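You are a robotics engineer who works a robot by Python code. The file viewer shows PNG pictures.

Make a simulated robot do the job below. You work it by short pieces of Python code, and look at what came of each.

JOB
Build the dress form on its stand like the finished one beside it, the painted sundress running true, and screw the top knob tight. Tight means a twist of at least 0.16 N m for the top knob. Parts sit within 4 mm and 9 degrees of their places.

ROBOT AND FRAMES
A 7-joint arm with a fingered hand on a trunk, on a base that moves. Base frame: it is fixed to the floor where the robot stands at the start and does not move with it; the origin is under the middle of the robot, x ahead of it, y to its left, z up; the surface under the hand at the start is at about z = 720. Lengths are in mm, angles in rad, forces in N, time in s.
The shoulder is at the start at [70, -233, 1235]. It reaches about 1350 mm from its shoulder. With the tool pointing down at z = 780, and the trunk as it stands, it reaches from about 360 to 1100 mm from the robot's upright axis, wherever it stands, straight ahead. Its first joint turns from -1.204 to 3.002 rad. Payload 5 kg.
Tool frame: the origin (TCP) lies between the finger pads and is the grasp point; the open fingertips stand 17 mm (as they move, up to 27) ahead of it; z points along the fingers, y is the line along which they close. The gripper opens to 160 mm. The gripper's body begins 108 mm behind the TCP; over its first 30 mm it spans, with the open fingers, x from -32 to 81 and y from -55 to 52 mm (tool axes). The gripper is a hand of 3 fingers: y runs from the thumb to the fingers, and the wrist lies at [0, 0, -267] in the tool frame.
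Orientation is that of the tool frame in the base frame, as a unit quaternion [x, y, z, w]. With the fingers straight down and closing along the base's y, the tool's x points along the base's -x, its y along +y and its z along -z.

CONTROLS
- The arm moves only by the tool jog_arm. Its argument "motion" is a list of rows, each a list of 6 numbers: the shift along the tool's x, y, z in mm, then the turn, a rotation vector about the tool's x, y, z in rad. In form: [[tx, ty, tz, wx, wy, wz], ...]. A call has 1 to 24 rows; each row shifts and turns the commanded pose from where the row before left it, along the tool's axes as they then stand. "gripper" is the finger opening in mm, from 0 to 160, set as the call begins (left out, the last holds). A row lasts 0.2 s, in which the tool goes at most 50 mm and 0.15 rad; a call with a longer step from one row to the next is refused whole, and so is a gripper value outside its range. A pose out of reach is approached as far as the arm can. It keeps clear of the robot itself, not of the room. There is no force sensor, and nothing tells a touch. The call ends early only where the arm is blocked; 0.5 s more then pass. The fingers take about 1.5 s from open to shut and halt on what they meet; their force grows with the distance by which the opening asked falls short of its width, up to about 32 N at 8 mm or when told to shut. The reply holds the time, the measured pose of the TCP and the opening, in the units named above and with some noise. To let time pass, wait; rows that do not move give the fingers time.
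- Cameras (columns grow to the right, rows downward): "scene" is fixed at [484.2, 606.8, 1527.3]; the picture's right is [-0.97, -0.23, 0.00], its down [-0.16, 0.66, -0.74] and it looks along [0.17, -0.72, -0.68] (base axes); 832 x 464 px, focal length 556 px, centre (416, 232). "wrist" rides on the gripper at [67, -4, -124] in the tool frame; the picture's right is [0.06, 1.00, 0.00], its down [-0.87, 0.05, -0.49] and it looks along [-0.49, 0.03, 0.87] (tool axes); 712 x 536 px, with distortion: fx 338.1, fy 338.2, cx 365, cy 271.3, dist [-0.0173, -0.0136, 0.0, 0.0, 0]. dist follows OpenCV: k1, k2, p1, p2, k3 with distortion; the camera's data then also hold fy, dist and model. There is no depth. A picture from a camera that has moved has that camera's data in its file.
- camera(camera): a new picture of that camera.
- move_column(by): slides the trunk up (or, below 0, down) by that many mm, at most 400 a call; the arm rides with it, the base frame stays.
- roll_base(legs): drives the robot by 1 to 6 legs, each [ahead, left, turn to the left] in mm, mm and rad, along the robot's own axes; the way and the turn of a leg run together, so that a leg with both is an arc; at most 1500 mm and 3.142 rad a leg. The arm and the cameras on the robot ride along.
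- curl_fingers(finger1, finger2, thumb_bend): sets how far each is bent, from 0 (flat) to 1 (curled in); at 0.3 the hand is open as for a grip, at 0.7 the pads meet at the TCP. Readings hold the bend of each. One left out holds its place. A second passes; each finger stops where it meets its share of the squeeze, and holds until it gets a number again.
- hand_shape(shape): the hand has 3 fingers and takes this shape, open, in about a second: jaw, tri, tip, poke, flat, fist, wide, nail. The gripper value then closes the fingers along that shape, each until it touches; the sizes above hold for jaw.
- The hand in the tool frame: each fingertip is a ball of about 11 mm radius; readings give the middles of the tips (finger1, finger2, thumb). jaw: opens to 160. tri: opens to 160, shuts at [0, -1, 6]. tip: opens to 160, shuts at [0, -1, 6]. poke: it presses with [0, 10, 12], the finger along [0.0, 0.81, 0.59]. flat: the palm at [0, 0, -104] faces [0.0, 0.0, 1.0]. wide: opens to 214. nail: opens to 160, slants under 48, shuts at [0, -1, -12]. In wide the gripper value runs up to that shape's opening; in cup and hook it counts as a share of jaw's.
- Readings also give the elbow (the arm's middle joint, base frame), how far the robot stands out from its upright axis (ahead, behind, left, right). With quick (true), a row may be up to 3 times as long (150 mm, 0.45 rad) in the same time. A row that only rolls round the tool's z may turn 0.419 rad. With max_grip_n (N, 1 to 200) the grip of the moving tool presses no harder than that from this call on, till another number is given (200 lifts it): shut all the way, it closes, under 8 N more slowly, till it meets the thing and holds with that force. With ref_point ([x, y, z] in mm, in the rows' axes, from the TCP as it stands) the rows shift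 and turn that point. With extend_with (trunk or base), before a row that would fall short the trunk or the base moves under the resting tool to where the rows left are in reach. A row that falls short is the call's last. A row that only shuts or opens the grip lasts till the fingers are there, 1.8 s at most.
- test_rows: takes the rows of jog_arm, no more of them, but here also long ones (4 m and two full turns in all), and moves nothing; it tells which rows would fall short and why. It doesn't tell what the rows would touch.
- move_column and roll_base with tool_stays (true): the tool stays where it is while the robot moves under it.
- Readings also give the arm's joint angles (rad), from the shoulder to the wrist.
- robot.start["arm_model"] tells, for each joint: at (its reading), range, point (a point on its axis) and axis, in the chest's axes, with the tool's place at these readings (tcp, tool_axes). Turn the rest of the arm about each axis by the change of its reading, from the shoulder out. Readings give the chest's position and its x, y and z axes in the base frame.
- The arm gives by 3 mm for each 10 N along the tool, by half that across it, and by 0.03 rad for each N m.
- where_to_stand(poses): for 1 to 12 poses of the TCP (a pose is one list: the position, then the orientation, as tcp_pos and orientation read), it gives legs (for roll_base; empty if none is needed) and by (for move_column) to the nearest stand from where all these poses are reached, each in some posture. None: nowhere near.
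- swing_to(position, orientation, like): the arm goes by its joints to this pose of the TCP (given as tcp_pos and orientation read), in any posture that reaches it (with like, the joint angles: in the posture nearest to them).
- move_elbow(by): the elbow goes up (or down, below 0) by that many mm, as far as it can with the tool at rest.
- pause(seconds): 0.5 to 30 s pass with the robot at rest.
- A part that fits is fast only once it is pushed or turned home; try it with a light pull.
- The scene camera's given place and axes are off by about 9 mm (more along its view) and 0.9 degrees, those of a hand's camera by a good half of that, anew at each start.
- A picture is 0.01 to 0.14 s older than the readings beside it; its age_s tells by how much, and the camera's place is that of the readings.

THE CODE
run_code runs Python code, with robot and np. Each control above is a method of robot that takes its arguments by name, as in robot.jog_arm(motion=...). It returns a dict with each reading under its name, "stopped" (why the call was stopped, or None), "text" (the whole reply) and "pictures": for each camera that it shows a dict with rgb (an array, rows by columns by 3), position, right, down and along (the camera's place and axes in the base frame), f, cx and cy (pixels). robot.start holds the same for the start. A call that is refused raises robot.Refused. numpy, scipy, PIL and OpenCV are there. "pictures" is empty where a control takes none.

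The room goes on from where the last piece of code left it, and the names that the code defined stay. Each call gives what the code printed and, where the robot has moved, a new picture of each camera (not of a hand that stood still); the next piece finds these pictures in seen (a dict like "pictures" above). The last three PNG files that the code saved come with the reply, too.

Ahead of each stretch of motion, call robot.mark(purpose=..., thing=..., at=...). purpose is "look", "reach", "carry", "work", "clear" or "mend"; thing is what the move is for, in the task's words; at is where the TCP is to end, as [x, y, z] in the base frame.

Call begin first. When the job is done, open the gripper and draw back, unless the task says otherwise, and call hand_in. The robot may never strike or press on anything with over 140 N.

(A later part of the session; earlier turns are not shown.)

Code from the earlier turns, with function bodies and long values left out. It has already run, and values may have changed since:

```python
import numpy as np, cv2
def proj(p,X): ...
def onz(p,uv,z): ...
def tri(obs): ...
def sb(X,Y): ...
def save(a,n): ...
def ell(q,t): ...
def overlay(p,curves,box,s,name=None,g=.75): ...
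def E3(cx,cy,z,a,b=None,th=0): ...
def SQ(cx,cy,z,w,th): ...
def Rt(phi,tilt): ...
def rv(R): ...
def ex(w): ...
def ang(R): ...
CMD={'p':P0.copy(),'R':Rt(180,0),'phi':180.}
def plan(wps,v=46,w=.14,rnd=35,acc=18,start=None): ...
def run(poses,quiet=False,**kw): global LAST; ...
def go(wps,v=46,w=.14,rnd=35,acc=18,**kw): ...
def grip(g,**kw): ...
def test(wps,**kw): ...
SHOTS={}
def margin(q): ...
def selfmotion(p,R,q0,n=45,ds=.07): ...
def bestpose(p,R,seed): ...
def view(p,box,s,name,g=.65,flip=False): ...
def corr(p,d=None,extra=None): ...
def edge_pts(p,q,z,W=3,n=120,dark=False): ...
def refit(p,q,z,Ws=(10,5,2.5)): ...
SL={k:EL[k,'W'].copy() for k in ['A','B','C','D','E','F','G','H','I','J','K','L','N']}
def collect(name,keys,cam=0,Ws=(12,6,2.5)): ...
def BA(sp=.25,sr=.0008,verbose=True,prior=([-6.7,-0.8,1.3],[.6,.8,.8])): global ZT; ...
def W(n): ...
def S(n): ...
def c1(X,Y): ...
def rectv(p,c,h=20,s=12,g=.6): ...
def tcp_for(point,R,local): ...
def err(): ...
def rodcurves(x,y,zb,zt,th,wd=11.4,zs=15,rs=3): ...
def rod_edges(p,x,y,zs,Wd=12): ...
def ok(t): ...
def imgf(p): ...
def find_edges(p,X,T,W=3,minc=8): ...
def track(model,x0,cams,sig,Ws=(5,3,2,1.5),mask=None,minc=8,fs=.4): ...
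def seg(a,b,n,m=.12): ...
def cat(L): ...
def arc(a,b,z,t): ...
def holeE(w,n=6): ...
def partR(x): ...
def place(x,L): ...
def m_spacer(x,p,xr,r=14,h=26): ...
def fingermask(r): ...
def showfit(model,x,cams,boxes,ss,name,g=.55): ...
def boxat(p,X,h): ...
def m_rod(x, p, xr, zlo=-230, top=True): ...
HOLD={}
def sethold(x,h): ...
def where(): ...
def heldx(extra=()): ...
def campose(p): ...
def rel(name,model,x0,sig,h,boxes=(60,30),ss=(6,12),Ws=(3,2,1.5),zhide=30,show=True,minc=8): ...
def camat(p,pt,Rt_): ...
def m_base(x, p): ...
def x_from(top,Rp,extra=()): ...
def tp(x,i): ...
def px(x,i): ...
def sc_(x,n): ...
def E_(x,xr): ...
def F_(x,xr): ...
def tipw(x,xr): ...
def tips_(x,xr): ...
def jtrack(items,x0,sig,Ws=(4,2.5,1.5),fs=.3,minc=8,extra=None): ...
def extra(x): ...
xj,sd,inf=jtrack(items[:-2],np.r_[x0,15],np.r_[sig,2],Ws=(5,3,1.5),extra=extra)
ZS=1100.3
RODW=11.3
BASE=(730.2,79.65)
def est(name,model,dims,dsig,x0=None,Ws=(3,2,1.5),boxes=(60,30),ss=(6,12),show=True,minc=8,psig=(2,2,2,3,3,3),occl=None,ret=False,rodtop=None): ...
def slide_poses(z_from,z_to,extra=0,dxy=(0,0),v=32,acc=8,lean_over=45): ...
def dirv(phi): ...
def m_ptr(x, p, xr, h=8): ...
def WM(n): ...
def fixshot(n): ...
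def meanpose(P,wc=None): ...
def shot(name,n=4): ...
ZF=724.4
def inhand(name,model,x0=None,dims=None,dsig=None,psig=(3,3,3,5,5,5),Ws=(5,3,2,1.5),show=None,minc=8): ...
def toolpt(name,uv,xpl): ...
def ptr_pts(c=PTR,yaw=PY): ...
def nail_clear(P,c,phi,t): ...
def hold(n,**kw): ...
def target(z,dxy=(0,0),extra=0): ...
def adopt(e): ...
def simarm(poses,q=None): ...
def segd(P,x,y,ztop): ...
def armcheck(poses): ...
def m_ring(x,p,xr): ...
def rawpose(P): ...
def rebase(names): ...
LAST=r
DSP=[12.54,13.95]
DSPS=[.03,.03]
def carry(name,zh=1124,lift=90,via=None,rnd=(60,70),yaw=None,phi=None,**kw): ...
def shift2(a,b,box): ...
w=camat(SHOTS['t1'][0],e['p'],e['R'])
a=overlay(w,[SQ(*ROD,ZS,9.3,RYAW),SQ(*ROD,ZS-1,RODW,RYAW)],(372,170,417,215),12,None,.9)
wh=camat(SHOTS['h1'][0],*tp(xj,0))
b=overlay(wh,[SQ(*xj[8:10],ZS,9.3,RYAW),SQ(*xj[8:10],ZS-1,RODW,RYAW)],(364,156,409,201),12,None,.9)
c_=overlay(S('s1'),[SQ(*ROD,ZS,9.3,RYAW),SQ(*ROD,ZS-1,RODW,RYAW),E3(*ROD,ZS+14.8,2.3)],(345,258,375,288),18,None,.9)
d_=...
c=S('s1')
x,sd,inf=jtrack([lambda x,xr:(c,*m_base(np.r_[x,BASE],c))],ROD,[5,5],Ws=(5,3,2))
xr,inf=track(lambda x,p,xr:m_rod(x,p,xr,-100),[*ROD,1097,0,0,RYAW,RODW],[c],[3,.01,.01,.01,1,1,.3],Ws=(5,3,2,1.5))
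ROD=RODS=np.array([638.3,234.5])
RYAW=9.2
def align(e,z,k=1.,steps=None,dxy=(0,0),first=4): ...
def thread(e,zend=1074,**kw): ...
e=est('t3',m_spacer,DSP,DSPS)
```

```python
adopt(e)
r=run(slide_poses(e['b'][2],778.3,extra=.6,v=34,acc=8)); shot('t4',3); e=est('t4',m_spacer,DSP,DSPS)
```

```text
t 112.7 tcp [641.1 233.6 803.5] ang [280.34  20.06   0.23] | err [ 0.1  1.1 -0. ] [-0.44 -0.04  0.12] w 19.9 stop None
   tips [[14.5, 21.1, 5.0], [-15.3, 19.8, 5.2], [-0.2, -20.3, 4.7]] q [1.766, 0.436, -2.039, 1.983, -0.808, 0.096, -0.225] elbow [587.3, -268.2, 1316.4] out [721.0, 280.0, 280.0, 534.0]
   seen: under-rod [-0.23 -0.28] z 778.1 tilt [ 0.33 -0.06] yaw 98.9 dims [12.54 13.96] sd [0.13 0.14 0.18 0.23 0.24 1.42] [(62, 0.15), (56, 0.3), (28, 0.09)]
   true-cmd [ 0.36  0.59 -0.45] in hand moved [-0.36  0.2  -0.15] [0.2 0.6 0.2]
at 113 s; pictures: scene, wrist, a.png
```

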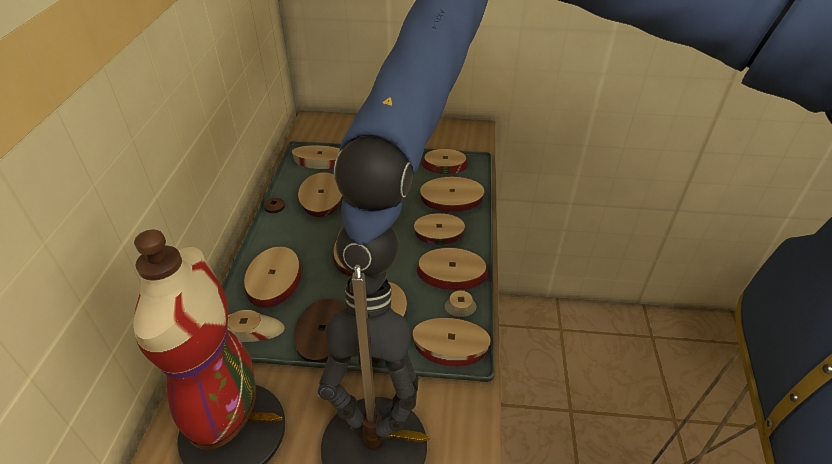

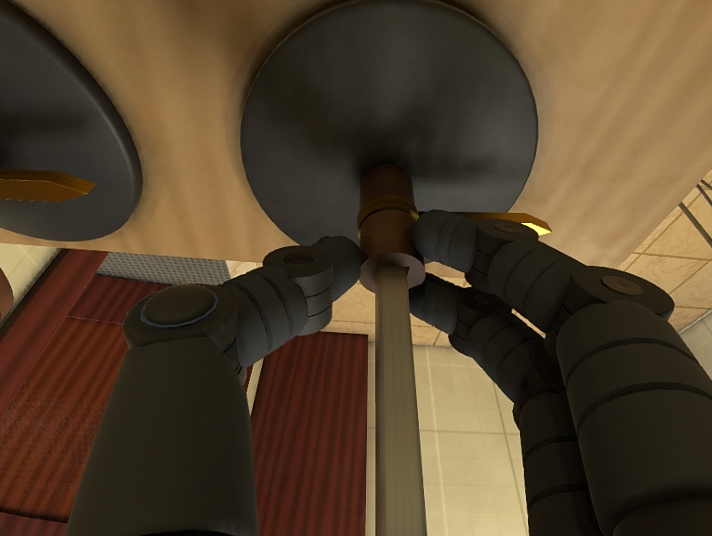

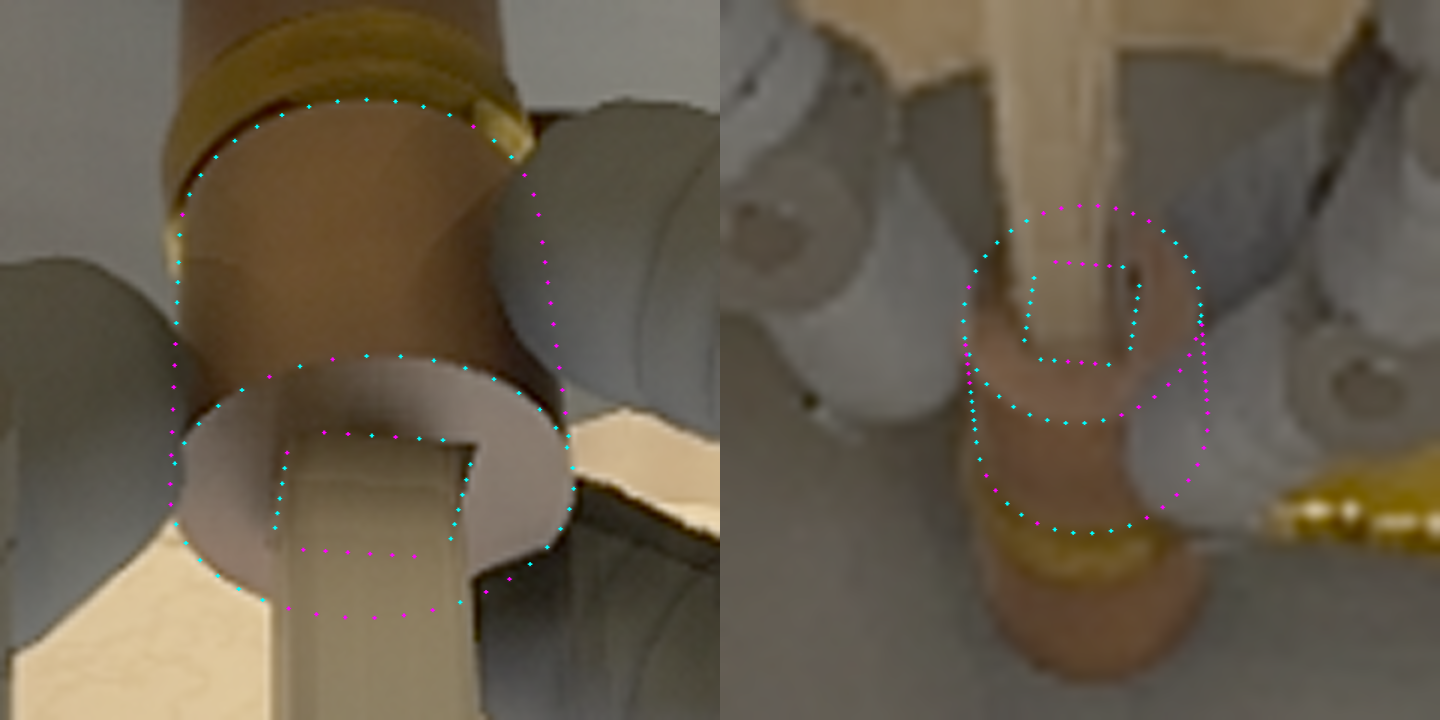

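```python
def m_slice(x,p,xr,h=20,hole=True,nb=60):
    # x: top centre, tilts, yaw of the long axis; a,b top; a,b bottom
    a,b,a0,b0=x[6:10]; c=partR(xr).T@(p['position']-xr[:3]); t=np.linspace(0,2*np.pi,nb,endpoint=False)
    L=[arc(a,b,0,t)]+(holeE(12.54) if hole else [])
    Xb,Tb=arc(xr[8],xr[9],-h,t); Xt,_=arc(xr[6],xr[7],0,t); n=np.cross(Tb,Xt-Xb); n/=np.linalg.norm(n,axis=1)[:,None]; v=c-Xb; v/=np.linalg.norm(v,axis=1)[:,None]
    vis=(n*v).sum(1)>.2
    if vis.any(): L.append(arc(a0,b0,-h,t[vis]))
    return place(x,L)
m_plate=lambda x,p,xr:m_slice(x,p,xr,10)
def fm_for(names):
    M={id(SHOTS[n][0]['rgb']):fingermask(SHOTS[n][0]['r']) for n in names}
    return lambda p,X: M[id(p['rgb'])](p,X) if id(p['rgb']) in M else np.ones(len(X),bool)
cams=[W('c1'),W('c2'),S('start')]
xP,inf=track(m_plate,[790,50,734.5,0,0,98,66,47,66,47],cams,[4,4,.7,.01,.01,5,3,3,3,3],Ws=(8,5,3,2),mask=fm_for(['c1','c2'])); print(xP,inf)
showfit(m_plate,xP,cams,[boxat(c,xP[:3],h) for c,h in zip(cams,(70,90,45))],[4,3,6],'a.png')
def m_M(x,p,xr):
    t=np.linspace(0,2*np.pi,40,endpoint=False); return place(x,[arc(x[6],x[7],0,t)]+holeE(12.54))
cams=[W('c1'),S('start')]
xM,inf=track(m_M,[926.5,75,744.5,0,0,8,29,26],cams,[4,4,.7,.01,.01,5,3,3],Ws=(5,3,2),minc=5); print(xM,inf)
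ims=[overlay(c,[E3(*xM[:3],xM[6],xM[7],xM[5]),E3(xM[0],xM[1],ZF,70,31,xM[5])],boxat(c,xM[:3],h),s_) for c,h,s_ in ((W('c1'),70,5),(S('start'),50,7))]
save(np.hstack(ims),'b.png')
print('jaw44 f1 distal',toolpt('s1',(533,232),25),'th',toolpt('s1',(268,259),11))
kn=tri([(W('c1'),(527,234)),(W('start'),(180+1283/2.5,20+457/2.5)),(S('start'),sb(668,872))]); print(kn)
```

```text
[790.547  49.665 734.331  -0.001  -0.001  97.894  67.839  47.947  67.787  47.774] {'n': 262, 'med': 0.11, 'sd': array([0.05, 0.09, 0.09, 0.01, 0.01, 0.18, 0.1 , 0.08, 0.16, 0.29])}
[927.178  74.831 744.398  -0.      0.     11.277  30.405  25.01 ] {'n': 126, 'med': 0.08, 'sd': array([0.12, 0.13, 0.13, 0.01, 0.01, 1.29, 0.17, 0.15])}
jaw44 f1 distal [ 25.     50.481 -11.062] th [ 11.    -42.981 -16.092]
(array([678.731,  79.486, 749.54 ]), [array([0.9, 1.7]), array([-1.9, -0. ]), array([-0.2,  0.2])])
at 113 s; pictures: a.png, b.png
```

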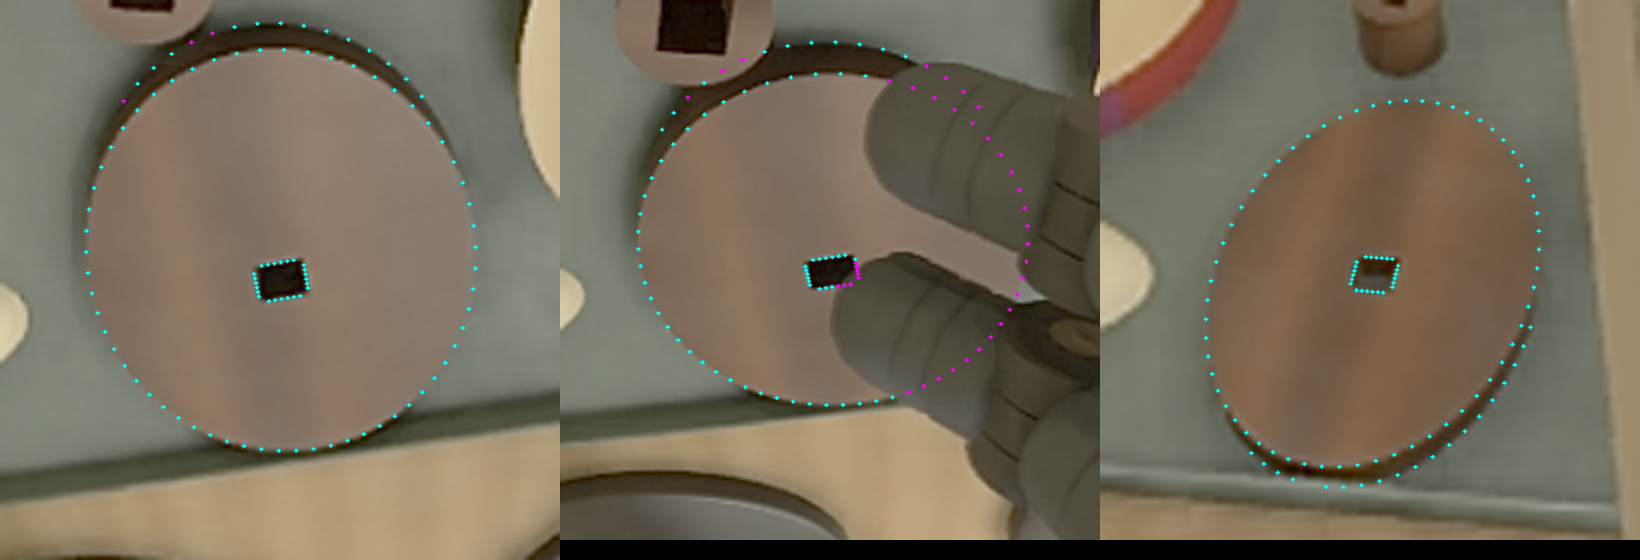

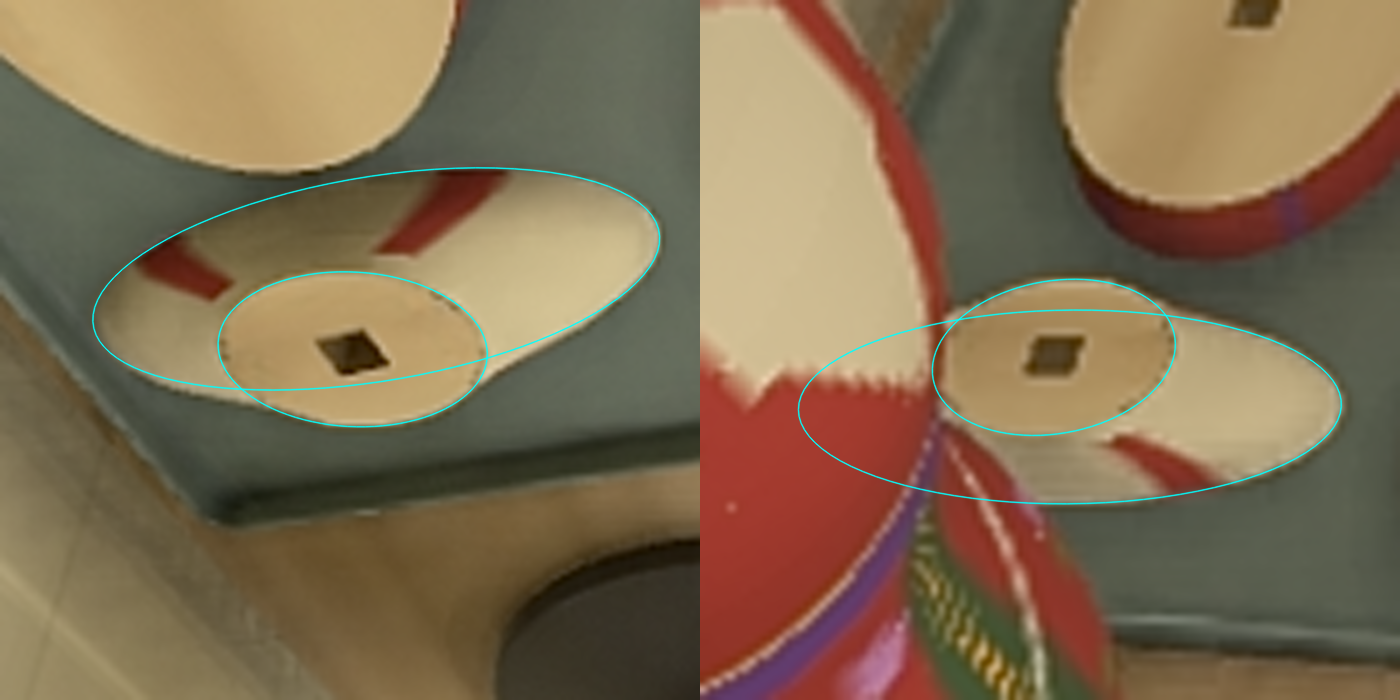

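```python
print(onz(S('start'),[(291.3,142),(491,153),(493,378),(254,361)],732).round(), onz(W('c1'),[(269,278),(560,243)],732).round(), onz(W('start'),[(191,74),(279,388)],732).round())
TOP={k:tuple(SL[k][2:4]) for k in SL}; TOP['M']=(30.4,25.0); TOP['P']=(67.8,47.9); TOP['N']=(21,21)
ORD=['P','K','B','L','D','F','A','C','I','G','H','E','J','M','N']
BOT={ORD[i]:TOP[ORD[i-1]] for i in range(1,15)}; BOT['P']=TOP['P']; BOT['K']=(66.5,47)
POS={k:np.r_[SL[k][:2],np.degrees(SL[k][4])] for k in SL}; POS['P']=np.r_[xP[:2],xP[5]]; POS['M']=np.r_[xM[:2],xM[5]]; POS['N'][2]=19
HT={k:20. for k in ORD}; HT['P']=10.
def cloud(k):
    t=np.linspace(0,2*np.pi,240,endpoint=False); L=[]
    if k=='knob': return np.vstack([E3(679,79,ZF+z,r) for z,r in ((5,11),(14,11),(16,17),(22,17),(28,16),(32,8))])
    if k=='cap': return np.vstack([E3(1016,-251.5,ZF+z,r) for z,r in ((0,23),(6,23),(12,10))])
    for f in np.linspace(0,1,6):
        a,b=np.array(BOT[k])*(1-f)+np.array(TOP[k])*f
        L.append(np.c_[ell([*POS[k][:2],a,b,np.radians(POS[k][2])],t),np.full(240,ZF+f*HT[k])])
    for g in (.9,.8,.65): L.append(np.c_[ell([*POS[k][:2],a*g,b*g,np.radians(POS[k][2])],t),np.full(240,ZF+HT[k])])
    return np.vstack(L)
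cn=onz(S('start'),[(291.3,142),(491,153),(493,378)],732); cn=np.vstack([cn,cn[0]+cn[2]-cn[1]])
RIM=np.vstack([np.linspace(cn[i],cn[(i+1)%4],300) for i in range(4)]); print(cn.round())
ONTRAY=set(ORD)|{'knob','cap'}
def fingers(t):
    """capsules (a,b,r) in the tool frame for tip offset t"""
    out=[]; al=np.radians(np.interp(t,[16,27.5,32,60,90],[57,52,48,27,-3]))
    for x0 in (15,-15):
        a=np.array([x0,t,6.]); k=a+25*np.array([0,np.sin(al),-np.cos(al)]); out+=[(a,k,10.3),(k-[4,0,0],k+[4,0,0],12.5)]
    al=np.radians(np.interp(t,[16,28,33,60,91],[33,27,24,10,-8])); a=np.array([0,-t-1,5.3]); k=a+22.7*np.array([0,-np.sin(al),-np.cos(al)])
    return out+[(a,k,11.5),(k-[4,0,0],k+[4,0,0],12.5)]
def capd(Pl,caps):
    d=[]
    for a,b,r in caps:
        u=b-a; s=np.clip((Pl-a)@u/(u@u),0,1); d.append((np.linalg.norm(Pl-a-s[:,None]*u,axis=1)-r).min())
    return np.array(d).reshape(3,2).min(1)
def gpose(k,phi,tilt,off,side=0,low=11.8):
    R=Rt(phi,tilt); c=np.r_[POS[k][:2],0]+dirv(phi)*off+dirv(phi-90)*side; c[2]=ZF+low+15*np.sin(np.radians(tilt)); return c-R@np.array([0,0,5.7]),R
def gclear(k,phi,tilt,off,side,op,on=None,low=11.8):
    p,R=gpose(k,phi,tilt,off,side,low); caps=fingers(op/2+10.3); res={}
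    for j in (on or ONTRAY)|{'rim'}:
        C=RIM if j=='rim' else CL[j]
        if np.linalg.norm(C[::10,:2]-p[:2],axis=1).min()>150: continue
        res[j]=capd((C-p)@R,caps)
    own=res.pop(k); j=min(res,key=lambda j:res[j].min()); return own,res[j].min(),j
def bestgrip(k,phi,tilt,off,on=None,low=11.8):
    best=None
    for op in range(40,161,2):
        if abs(op-2*(BOT[k][1] if abs(np.sin(np.radians(phi-POS[k][2])))<.7 else BOT[k][0]))>26: continue
        for side in (-6,-4,-2,0,2,4,6):
            own,c,j=gclear(k,phi,tilt,off,side,op,on,low); s=min(own.min(),c,4)-.02*abs(side)+.001*min(c,20)
            if best is None or s>best[0]: best=(s,op,side,own.round(1),round(c,1),j)
    return best[1:]
CL={k:cloud(k) for k in ONTRAY}
for phi in (278,98,268,288,298,258):
    for tilt,off in ((0,0),(0,10),(4,20),(4,33)): print('P',phi,tilt,off,bestgrip('P',phi,tilt,off))
```

```text
[[1076. -495.  732.]
 [ 569. -568.  732.]
 [ 479.   80.  732.]
 [ 877.  142.  732.]] [[983. 151. 732.]
 [631. 115. 732.]] [[ 572. -564.  732.]
 [1078. -495.  732.]]
[[1076. -495.  732.]
 [ 569. -568.  732.]
 [ 479.   80.  732.]
 [ 985.  153.  732.]]
P 278 0 0 (100, -6, array([-2.7, -2.6,  8. ]), np.float64(-2.7), 'I')
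P 278 0 10 (96, -6, array([-2.6, -5.5,  6.5]), np.float64(-5.3), 'I')
P 278 4 20 (74, -2, array([-6.1, -6. , -6. ]), np.float64(-4.2), 'I')
P 278 4 33 (70, -2, array([-2.3, -6.1, -4.6]), np.float64(-4.5), 'I')
P 98 0 0 (100, 0, array([3.2, 3.3, 2.1]), np.float64(2.2), 'I')
P 98 0 10 (104, 0, array([7. , 4.3, 4.5]), np.float64(3.7), 'M')
P 98 4 20 (104, 0, array([9.6, 4.7, 6. ]), np.float64(4.8), 'M')
P 98 4 33 (100, 0, array([12.6,  4. ,  7.2]), np.float64(8.6), 'M')
P 268 0 0 (108, -6, array([ 2. , -0.2, 11.6]), np.float64(-0.2), 'I')
P 268 0 10 (100, -6, array([ 0.8, -4.3,  7.3]), np.float64(-5.0), 'I')
P 268 4 20 (78, -4, array([-3.8, -6. , -4.3]), np.float64(-5.8), 'I')
P 268 4 33 (70, -6, array([-2.5, -6.7, -3.7]), np.float64(-6.6), 'I')
P 288 0 0 (96, -4, array([-4.2, -1.8,  3.7]), np.float64(-4.1), 'I')
P 288 0 10 (94, -4, array([-3.9, -4.5,  3.9]), np.float64(-4.5), 'I')
P 288 4 20 (98, -6, array([-1.6, -4.3,  9.9]), np.float64(-4.1), 'I')
P 288 4 33 (100, -6, array([ 4. , -3.1, 14.6]), np.float64(-3.4), 'I')
P 298 0 0 (106, -6, array([-3.4,  1. ,  9.3]), np.float64(-3.8), 'I')
P 298 0 10 (106, -6, array([-2.9, -1.5, 11.1]), np.float64(-3.6), 'I')
P 298 4 20 (100, -4, array([-2. , -3.2,  9.1]), np.float64(-3.1), 'I')
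P 298 4 33 (106, -6, array([ 3.3, -2.7, 18.3]), np.float64(-2.5), 'I')
P 258 0 0 (110, 0, array([8.7, 4.5, 5.4]), np.float64(5.5), 'I')
P 258 0 10 (110, -6, array([ 6.2, -1. , 10.4]), np.float64(-1.6), 'I')
P 258 4 20 (80, -4, array([-1.2, -6.1, -5.6]), np.float64(-5.1), 'I')
P 258 4 33 (116, -4, array([20.8,  8.9, 13.1]), np.float64(-6.6), 'I')
at 113 s; pictures: none, as the robot has not moved
```

```python
FRONT={'K':196.3,'B':285.8,'L':7.9,'D':278.0,'F':194.7,'A':101.7,'C':105.1,'I':187.5,'G':189.,'H':9.5,'E':275.2,'J':96.7,'M':101,'N':199}
on=set(ONTRAY)-{'P'}
CH2=np.array([4,166,1234.])
def jm(p,R,phi):
    best=-9
    for ph in (phi-360,phi,phi+360):
        q7=1.15-np.radians(ph-180)
        if abs(q7)>4.2: continue
        qs=selfmotion(p-CH2,R,[1.6,0.5,-1.9,1.6,-0.85,0.1,q7],n=10,ds=.12)
        if qs:
            m=margin(np.array(qs)).min(1)
            if m.max()>best: best=m.max(); bp=ph; q=qs[m.argmax()]
    return (round(best,2),round(bp),q[6].round(2)) if best>-9 else None
for k in ORD[1:]:
    tl,off=(14,17) if ORD.index(k)<=9 else (0,0)
    for d in (90,-90,0,180):
        phi=(FRONT[k]+d)%360; b=bestgrip(k,phi,tl,off,on)
        print(k,'tray lean',round(phi),'-> stand',(189+d)%360,b,jm(*gpose(k,phi,tl,off),phi))
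    on.discard(k)
```

```text
K tray lean 286 -> stand 279 (110, 0, array([10.1,  4.7,  6.1]), np.float64(18.8), 'G') (np.float64(0.34), 286, np.float64(-1.53))
K tray lean 106 -> stand 99 (110, 0, array([10.1,  4.7,  6.1]), np.float64(6.7), 'cap') (np.float64(0.3), 106, np.float64(1.97))
K tray lean 196 -> stand 189 (152, 0, array([14.6,  4.9,  7.3]), np.float64(19.5), 'J') (np.float64(0.51), 196, np.float64(0.26))
K tray lean 16 -> stand 9 (152, 0, array([14.6,  4.9,  7.3]), np.float64(21.6), 'J') (np.float64(-0.01), 16, np.float64(3.01))
B tray lean 16 -> stand 279 (112, 2, array([10.8,  6.2,  3.5]), np.float64(3.9), 'C') (np.float64(0.21), 376, np.float64(-2.79))
B tray lean 196 -> stand 99 (112, 0, array([8.9, 4.2, 5.5]), np.float64(11.3), 'C') (np.float64(0.47), 196, np.float64(0.23))
B tray lean 286 -> stand 189 (148, 0, array([10.9,  1.3,  3.8]), np.float64(1.6), 'rim') (np.float64(0.33), 286, np.float64(-1.41))
B tray lean 106 -> stand 9 (160, -6, array([10.9,  1.2, 14.9]), np.float64(0.3), 'rim') (np.float64(0.23), 106, np.float64(2.13))
L tray lean 98 -> stand 279 (108, 0, array([7.6, 4.1, 4.9]), np.float64(10.6), 'rim') (np.float64(0.29), 98, np.float64(2.41))
L tray lean 278 -> stand 99 (108, 0, array([7.6, 4.1, 4.9]), np.float64(10.3), 'rim') (np.float64(0.47), 278, np.float64(-0.95))
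L tray lean 8 -> stand 189 (144, 2, array([11.5,  3.4,  1.9]), np.float64(2.5), 'M') (np.float64(0.18), 368, np.float64(-2.63))
L tray lean 188 -> stand 9 (148, 0, array([11.5,  3.4,  5.6]), np.float64(3.5), 'M') (np.float64(0.48), 188, np.float64(0.82))
D tray lean 8 -> stand 279 (104, -6, array([ 2.8, -0.4, 11.8]), np.float64(-0.7), 'C') (np.float64(0.27), 368, np.float64(-2.2))
D tray lean 188 -> stand 99 (104, -6, array([ 2.8, -0.4, 11.8]), np.float64(-0.6), 'N') (np.float64(0.22), 188, np.float64(0.94))
D tray lean 278 -> stand 189 (160, 4, array([23. , 17.2, 11.1]), np.float64(4.8), 'rim') (np.float64(0.44), 278, np.float64(-0.81))
D tray lean 98 -> stand 9 (160, -2, array([17.9, 11.4, 16.7]), np.float64(4.5), 'rim') (np.float64(0.17), 98, np.float64(2.83))
F tray lean 285 -> stand 279 (92, 0, array([7.3, 4.6, 4.9]), np.float64(22.7), 'A') (np.float64(0.32), 285, np.float64(-1.61))
F tray lean 105 -> stand 99 (92, 0, array([7.3, 4.6, 4.9]), np.float64(38.3), 'J') (np.float64(0.29), 105, np.float64(1.88))
F tray lean 195 -> stand 189 (122, -2, array([7.7, 0.5, 5.5]), np.float64(0.5), 'G') (np.float64(0.49), 195, np.float64(0.12))
F tray lean 15 -> stand 9 (128, 6, array([16.2, 10.5,  1.2]), np.float64(1.1), 'G') (np.float64(-0.01), 375, np.float64(-3.02))
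A tray lean 192 -> stand 279 (106, 0, array([18.9, 15.5, 16.1]), np.float64(8.1), 'rim') (np.float64(0.48), 192, np.float64(0.08))
A tray lean 12 -> stand 99 (106, 0, array([18.9, 15.5, 16.1]), np.float64(4.1), 'rim') (np.float64(0.03), 372, np.float64(-2.97))
A tray lean 102 -> stand 189 (112, 0, array([12.2,  4.2,  6.2]), np.float64(34.3), 'rim') (np.float64(0.27), 102, np.float64(1.9))
A tray lean 282 -> stand 9 (110, 0, array([11.4,  3.3,  5.3]), np.float64(2.3), 'rim') (np.float64(0.32), 282, np.float64(-1.6))
C tray lean 195 -> stand 279 (88, 0, array([10.8,  4.2,  6.1]), np.float64(55.4), 'rim') (np.float64(0.4), 195, np.float64(0.5))
C tray lean 15 -> stand 99 (88, 0, array([10.8,  4.2,  6.1]), np.float64(29.5), 'G') (np.float64(0.24), 375, np.float64(-2.55))
C tray lean 105 -> stand 189 (116, 0, array([15.1,  4.4,  7.6]), np.float64(30.6), 'rim') (np.float64(0.25), 105, np.float64(2.43))
C tray lean 285 -> stand 9 (116, 0, array([15.1,  4.4,  7.6]), np.float64(18.1), 'G') (np.float64(0.39), 285, np.float64(-1.16))
I tray lean 278 -> stand 279 (98, 0, array([11.2,  4.5,  6.3]), np.float64(26.6), 'E') (np.float64(0.48), 278, np.float64(-0.65))
I tray lean 98 -> stand 99 (98, 0, array([11.2,  4.5,  6.3]), np.float64(7.3), 'E') (np.float64(0.16), 98, np.float64(2.84))
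I tray lean 188 -> stand 189 (124, -4, array([11.2,  0.2, 10.9]), np.float64(0.5), 'knob') (np.float64(0.42), 188, np.float64(1.16))
I tray lean 8 -> stand 9 (124, 0, array([14.5,  4.2,  7.1]), np.float64(4.8), 'knob') (np.float64(0.33), 368, np.float64(-2.12))
G tray lean 279 -> stand 279 (108, 0, array([11.1,  4.5,  6.3]), np.float64(90.4), 'H') (np.float64(0.41), 279, np.float64(-1.2))
G tray lean 99 -> stand 99 (108, 0, array([11.1,  4.5,  6.3]), np.float64(41.3), 'H') (np.float64(0.27), 99, np.float64(2.27))
G tray lean 189 -> stand 189 (134, -2, array([12.8,  3. ,  9.4]), np.float64(2.3), 'H') (np.float64(0.5), 189, np.float64(0.5))
G tray lean 9 -> stand 9 (128, 6, array([17.1,  8. , -0.9]), np.float64(-1.4), 'H') (np.float64(0.21), 369, np.float64(-2.7))
Traceback (most recent call last):
  File "code83", line 18, in <module>
    phi=(FRONT[k]+d)%360; b=bestgrip(k,phi,tl,off,on)
                            ~~~~~~~~^^^^^^^^^^^^^^^^^
  File "code82", line 46, in bestgrip
    own,c,j=gclear(k,phi,tilt,off,side,op,on,low); s=min(own.min(),c,4)-.02*abs(side)+.001*min(c,20)
            ~~~~~~^^^^^^^^^^^^^^^^^^^^^^^^^^^^^^^
  File "code82", line 40, in gclear
    own=res.pop(k); j=min(res,key=lambda j:res[j].min()); return own,res[j].min(),j
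                      ~~~^^^^^^^^^^^^^^^^^^^^^^^^^^^^^^^
ValueError: min() iterable argument is empty
at 113 s; pictures: none, as the robot has not moved
```

```python
def toolview(n,ypl,x0=-70,x1=100,z0=-330,z1=30,s=3):
    P=SHOTS[n][0]; p,R=meanpose(P); c=S(n); X,Z=np.meshgrid(np.arange(x0,x1,1/s),np.arange(z0,z1,1/s))
    uv=proj(c,p+np.c_[X.ravel(),np.full(X.size,ypl),Z.ravel()]@R.T).astype(np.float32)
    a=cv2.remap(c['rgbf'],uv[:,0].reshape(X.shape),uv[:,1].reshape(X.shape),cv2.INTER_CUBIC); a=(255*(np.clip(a,0,255)/255)**.55).astype(np.uint8).copy()
    for x in (-50,-40,-30,0): cv2.line(a,(int((x-x0)*s),0),(int((x-x0)*s),a.shape[0]),(0,255,255) if x!=-40 else (255,0,255),1)
    for z in (-100,-120,-160,-200,-267): cv2.line(a,(0,int((z-z0)*s)),(40,int((z-z0)*s)),(0,255,255),1)
    return a
save(np.hstack([toolview('q3',5),toolview('q6',5),toolview('q3',0)]),'a.png')
```

```text
at 113 s; pictures: a.png
```

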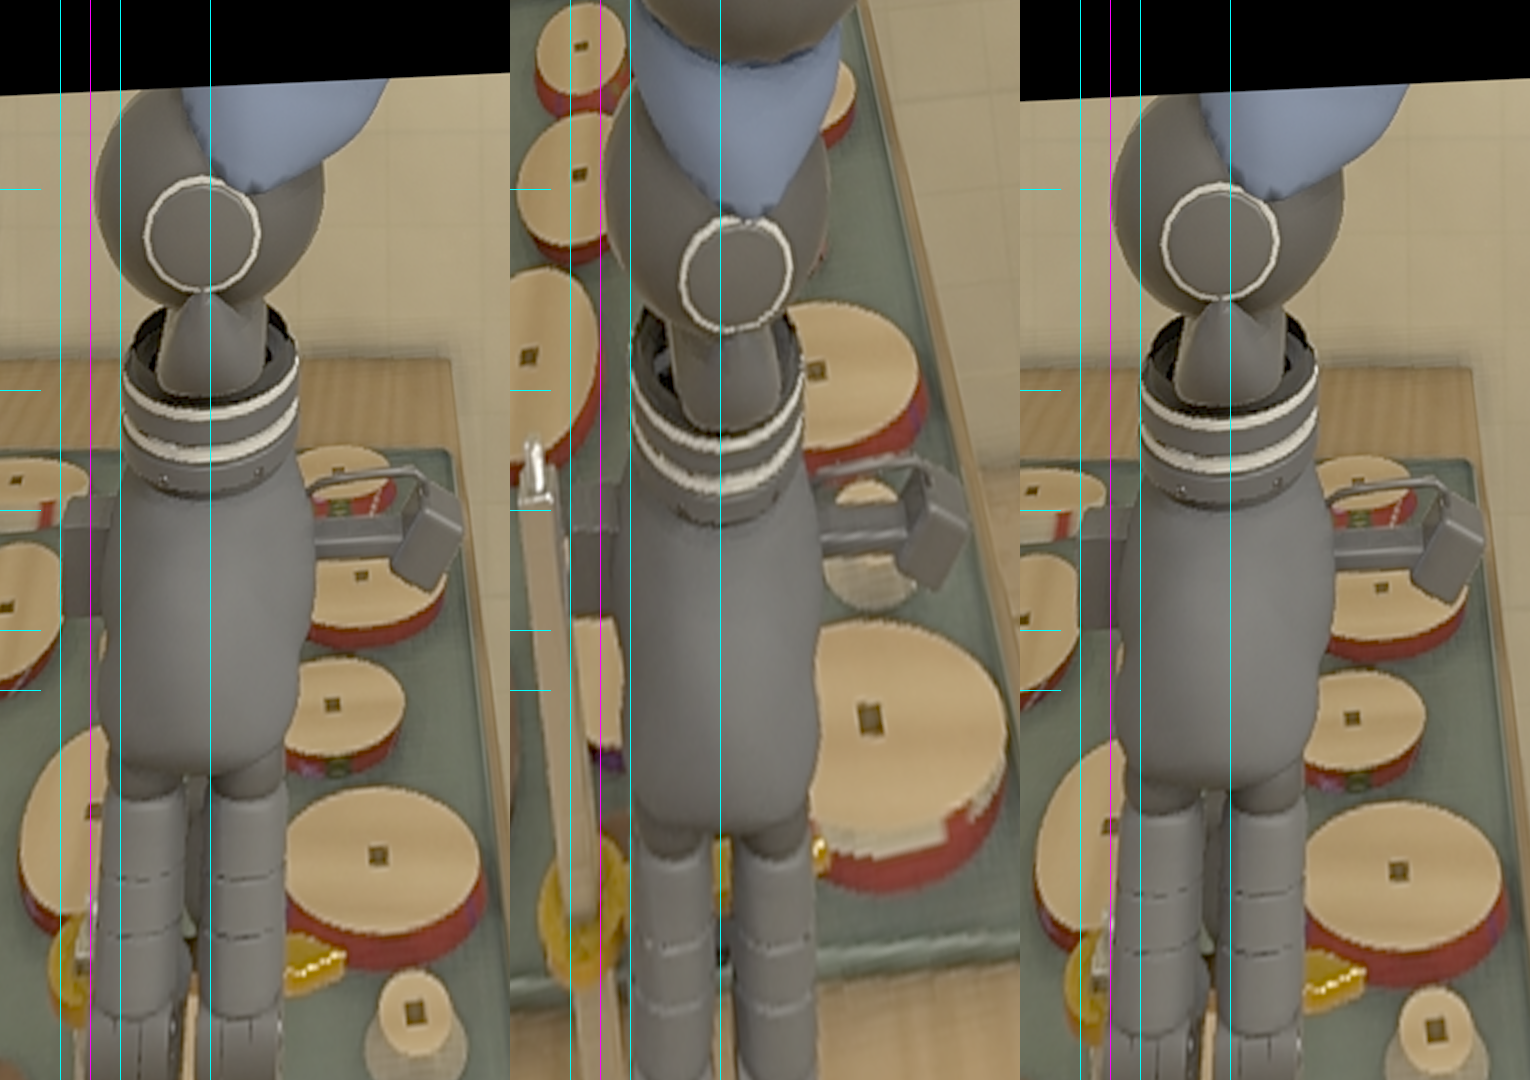

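```python
ims=[]
for n in ('i4','i5','t4'):
    P=SHOTS[n][0]; p,R=meanpose(P); c=S(n)
    bx=lambda x: np.array([p+R@np.array(q) for q in [[x,-7,-124],[x,7,-124],[x,7,-153],[x,-7,-153],[x,-7,-124]]])
    ims.append(overlay(c,[bx(-50)],boxat(c,p+R@np.array([-45,0,-135]),24),11,None,.55))
    rod=ROD if n=='t4' else xj[8:10]
    L=(np.linspace(np.r_[rod,750],np.r_[rod,1115],400)-p)@R; i=np.abs(L[:,2]+124).argmin(); print(n,'rod axis in tool at the box',L[i].round(1))
save(np.hstack(ims),'a.png')
ims=[]
for n in ('h1','i3','t1'):
    P=SHOTS[n][0]; p,R=meanpose(P); c=S(n)
    bx=lambda x: np.array([p+R@np.array(q) for q in [[x,-7,-124],[x,7,-124],[x,7,-153],[x,-7,-153],[x,-7,-124]]])
    ims.append(overlay(c,[bx(-50)],boxat(c,p+R@np.array([-45,0,-135]),32),8,None,.55))
save(np.hstack(ims),'b.png')
```

```text
i4 rod axis in tool at the box [ -47.5    5.4 -123.8]
i5 rod axis in tool at the box [ -46.8    5.7 -123.7]
t4 rod axis in tool at the box [ -48.     3.  -124.2]
at 113 s; pictures: a.png, b.png
```

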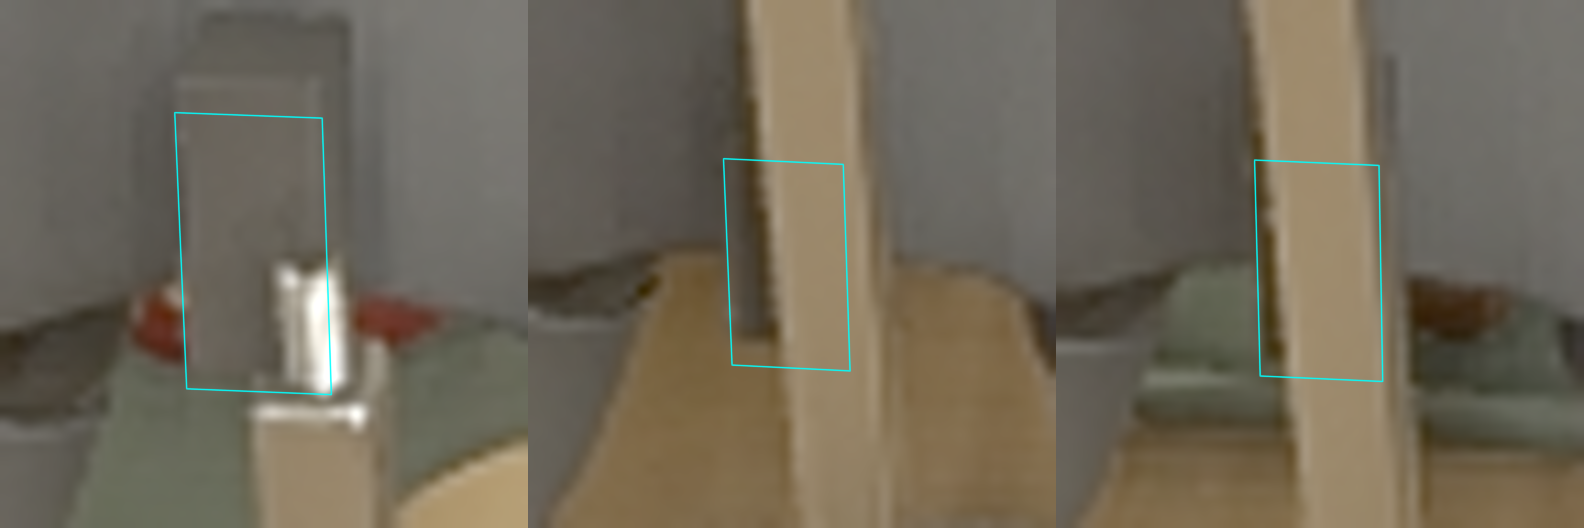

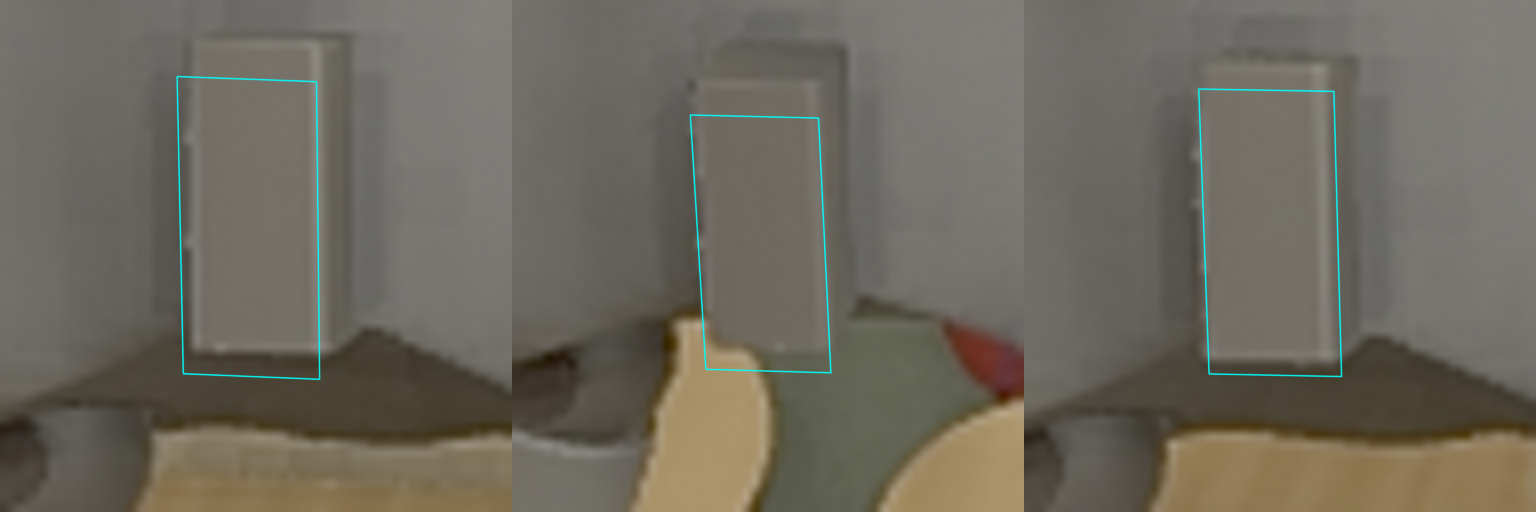

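```python
def release(name,op,back=70,up=30,n=0):
    robot.mark(purpose='clear',thing=name,at=(CMD['p']+dirv(CMD['phi'])*back+[0,0,up]).tolist())
    grip(op,quiet=True)
    return (CMD['p']+dirv(CMD['phi'])*back+[0,0,up],CMD['R'],CMD['phi'])
def reach(name,wps,rnd,op,gp,**kw):
    ps=plan(wps,rnd=rnd,acc=14,**kw); armcheck(ps); t=test(wps,rnd=rnd,acc=14,**kw)
    if not ok(t): return None
    robot.mark(purpose='reach',thing=name,at=np.array(gp).tolist()); return run(ps,gripper=op)
w1=release('second spacer',40,back=85,up=25); STACK=802.
gp,Rg=gpose('P',97.9,4,35,0,11.3)
wps=[w1,(np.array([720,75,850.]),Rt(215,10),215),(gp+[-5,0,70],Rt(108,4),108),(gp+[0,0,48],Rg,97.9)]
r=reach('base plate',wps,[40,80,15],100,gp)
if r:
    shot('u1'); w=W('u1')
    x,inf=track(m_plate,xP,[w],[3,3,.5,.01,.01,3,.1,.1,.1,.1],mask=fingermask(LAST)); print(x,inf); rebase(['u1'])
    showfit(m_plate,x,[w],[boxat(w,x[:3],200)],[2.5],'a.png')
```

```text
Traceback (most recent call last):
  File "code86", line 7, in reach
    ps=plan(wps,rnd=rnd,acc=14,**kw); armcheck(ps); t=test(wps,rnd=rnd,acc=14,**kw)
                                      ~~~~~~~~^^^^
  File "code66", line 12, in armcheck
    o=simarm(poses); d=[];dr=[]
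  File "code66", line 5, in simarm
    p0,R0_,_,_=fk(np.array(LAST['joint angles'])); pm,Rm=pose_of(LAST); off=pm-(Rc@p0+ch); out=[]
               ~~^^^^^^^^^^^^^^^^^^^^^^^^^^^^^^^^
  File "code12", line 11, in fk
    P.append(R@Apt[i]+t);A.append(R@Aax[i]); Ri=rod(Aax[i],q[i]-Aq[i]); t=R@(Apt[i]-Ri@Apt[i])+t; R=R@Ri
                                                ~~~^^^^^^^^^^^^^^^^^^^
TypeError: 'numpy.ndarray' object is not callable
at 115 s; pictures: scene, wrist
```

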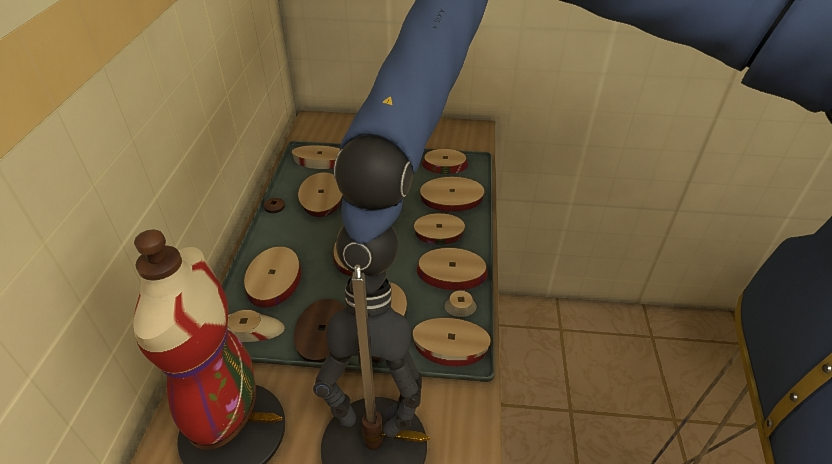

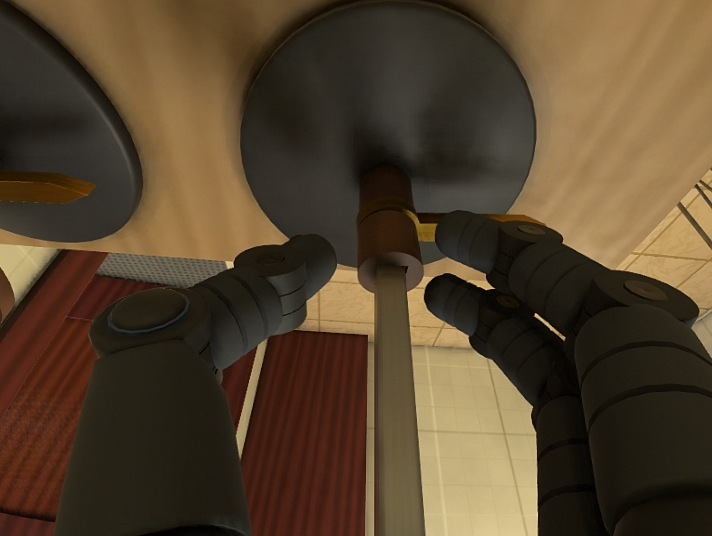

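```python
def rod(a,t):
    K=np.array([[0,-a[2],a[1]],[a[2],0,-a[0]],[-a[1],a[0],0]]); return np.eye(3)+np.sin(t)*K+(1-np.cos(t))*K@K
r=reach('base plate',wps,[40,80,15],100,gp)
if r:
    shot('u1'); w=W('u1')
    x,inf=track(m_plate,xP,[w],[3,3,.5,.01,.01,3,.1,.1,.1,.1],mask=fingermask(LAST)); print(x,inf); rebase(['u1'])
    showfit(m_plate,x,[w],[boxat(w,x[:3],200)],[2.5],'a.png')
```

```text
wrist/forearm axis to rod [109. 143.] to finished form 171 joint margin 0.14 last q [ 1.68  0.41 -1.91  1.65 -1.33  0.05  2.67]
24 every row is in reach
fingertips at the last pose, as now bent (base frame): [[815.0, 102.0, 783.0], [818.0, 72.0, 785.0], [754.0, 79.0, 786.0]]
t 121.0 tcp [785.4  82.6 790.1] ang [97.94  4.13 -0.21] | err [-0.3 -2.1 -0.3] [-0.16  0.19  0.04] w 98.8 stop None
   tips [[15.2, 59.8, 5.3], [-15.3, 61.8, 7.2], [0.3, -62.3, 5.3]] q [1.752, 0.38, -2.028, 1.67, -1.237, 0.096, 2.702] elbow [599.2, -239.6, 1317.2] out [877.0, 280.0, 280.0, 507.0]
[790.231  51.228 733.765  -0.001  -0.001  97.834  67.848  47.92   67.761  47.774] {'n': 85, 'med': 0.09, 'sd': array([0.06, 0.15, 0.25, 0.01, 0.01, 0.15, 0.09, 0.08, 0.11, 0.1 ])}
[[ 0.8 -1.4  1.4]
 [-0.3 -2.1 -0.3]]
[[-0.35 -0.12 -0.13]
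 [-0.16  0.19  0.04]]
at 121 s; pictures: scene, wrist, a.png
```

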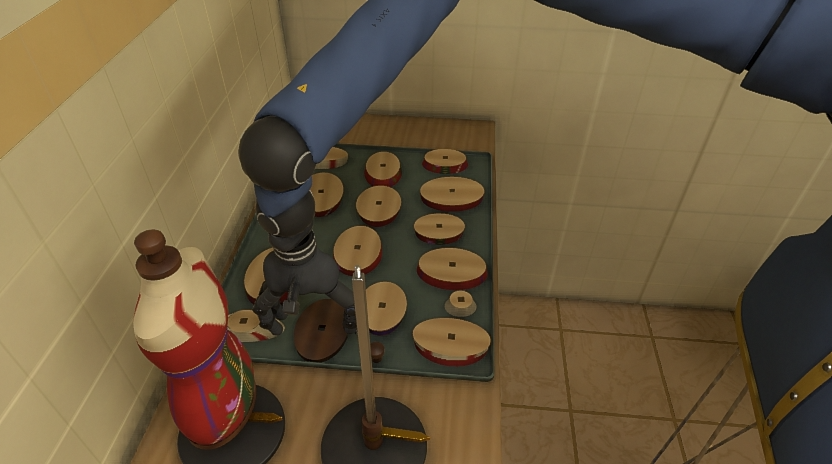

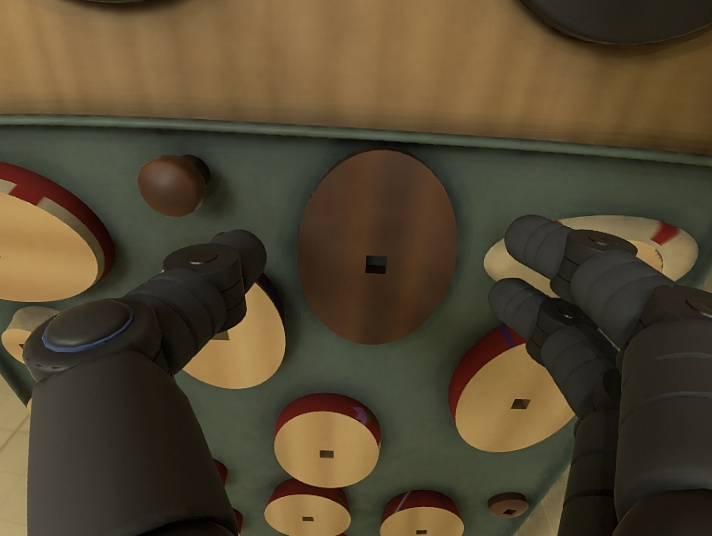

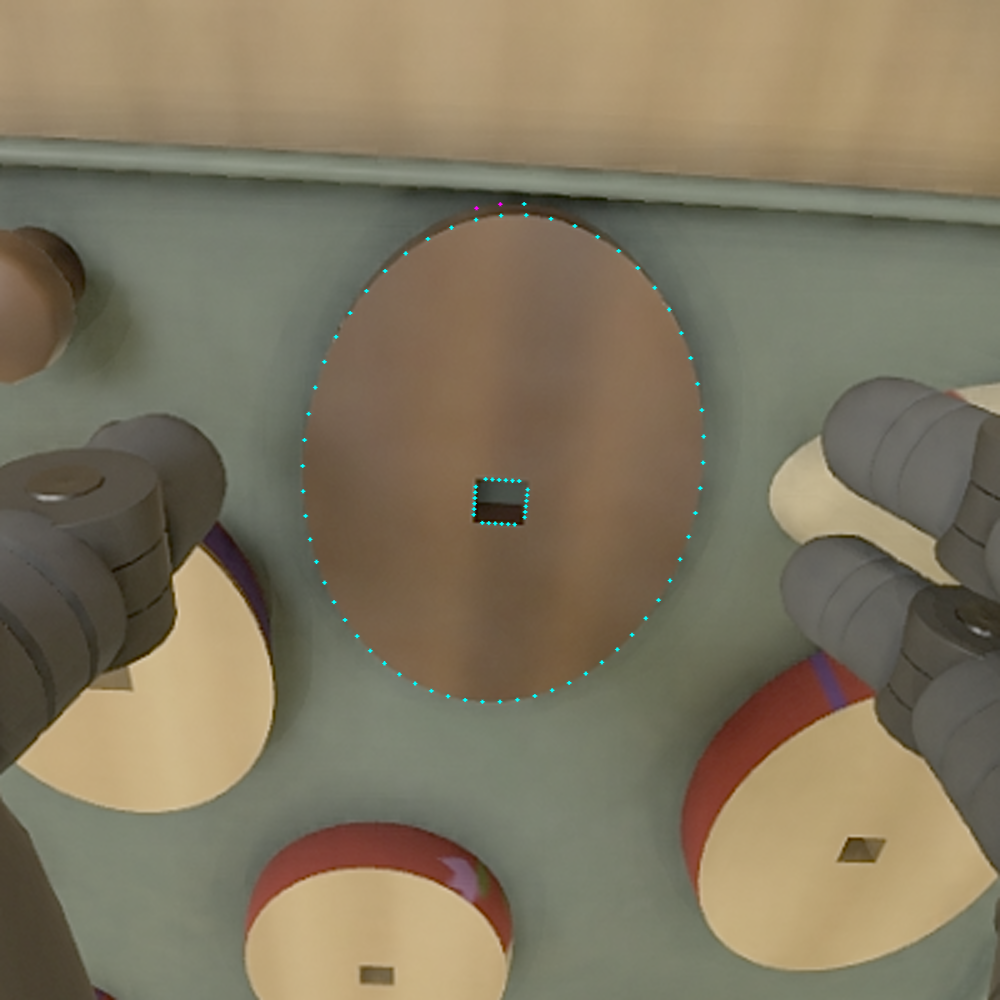

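```python
print('t=61 f1 distal',toolpt('u1',(598,242),25),'th',toolpt('u1',(202,260),11))
POS['P'][:2]=(x[:2]+xP[:2])/2
gp,Rg=gpose('P',97.9,4,35,0,10.3); gp=gp+[0,.8,0]
r=go([(gp,Rg,97.9)],v=18,acc=7); shot('u2a',2)
r=grip(0,max_grip_n=16,quiet=True); r=hold(3); shot('u2',3)
HOLD.clear(); HOLD.update(h=10,ab=(68,48),yaw=RYAW+270)
DPL=[67.85,47.92,67.8,47.85]; DS4=[.05]*4
x=inhand('u2',m_plate,x,dsig=DS4,Ws=(10,6,3,2),show=220); print(x)
```

```text
t=61 f1 distal [ 25.     71.076 -16.764] th [ 11.    -64.903 -19.471]
t 122.3 tcp [784.9  84.6 743.8] ang [97.95  4.22 -0.13] | err [-0.6 -1.7  2.4] [-0.23  0.1   0.05] w 98.4 stop None
   tips [[15.2, 59.8, 5.3], [-15.3, 61.8, 7.2], [0.3, -62.3, 5.3]] q [1.696, 0.367, -2.053, 1.637, -1.197, 0.052, 2.69] elbow [602.1, -233.0, 1285.7] out [877.0, 280.0, 280.0, 501.0]
t 125.3 tcp [784.9  84.3 744. ] ang [97.96  4.15  0.12] | err [-0.6 -2.   2.6] [-0.13 -0.14  0.06] w 78.7 stop None
   tips [[14.9, 44.4, 5.6], [-15.5, 47.7, 6.2], [-0.3, -55.4, 5.0]] q [1.696, 0.368, -2.053, 1.641, -1.196, 0.051, 2.69] elbow [603.8, -231.7, 1284.2] out [873.0, 280.0, 280.0, 502.0]
   in hand [-26.01  -8.17  10.  ] world tilt/yaw [ 2.  -1.9 85.4]  n 40 med 0.6
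[780.854  57.12  744.714   2.02   -1.938  85.428  67.85   47.925  67.758  47.775]
at 125 s; pictures: scene, wrist, a.png
```

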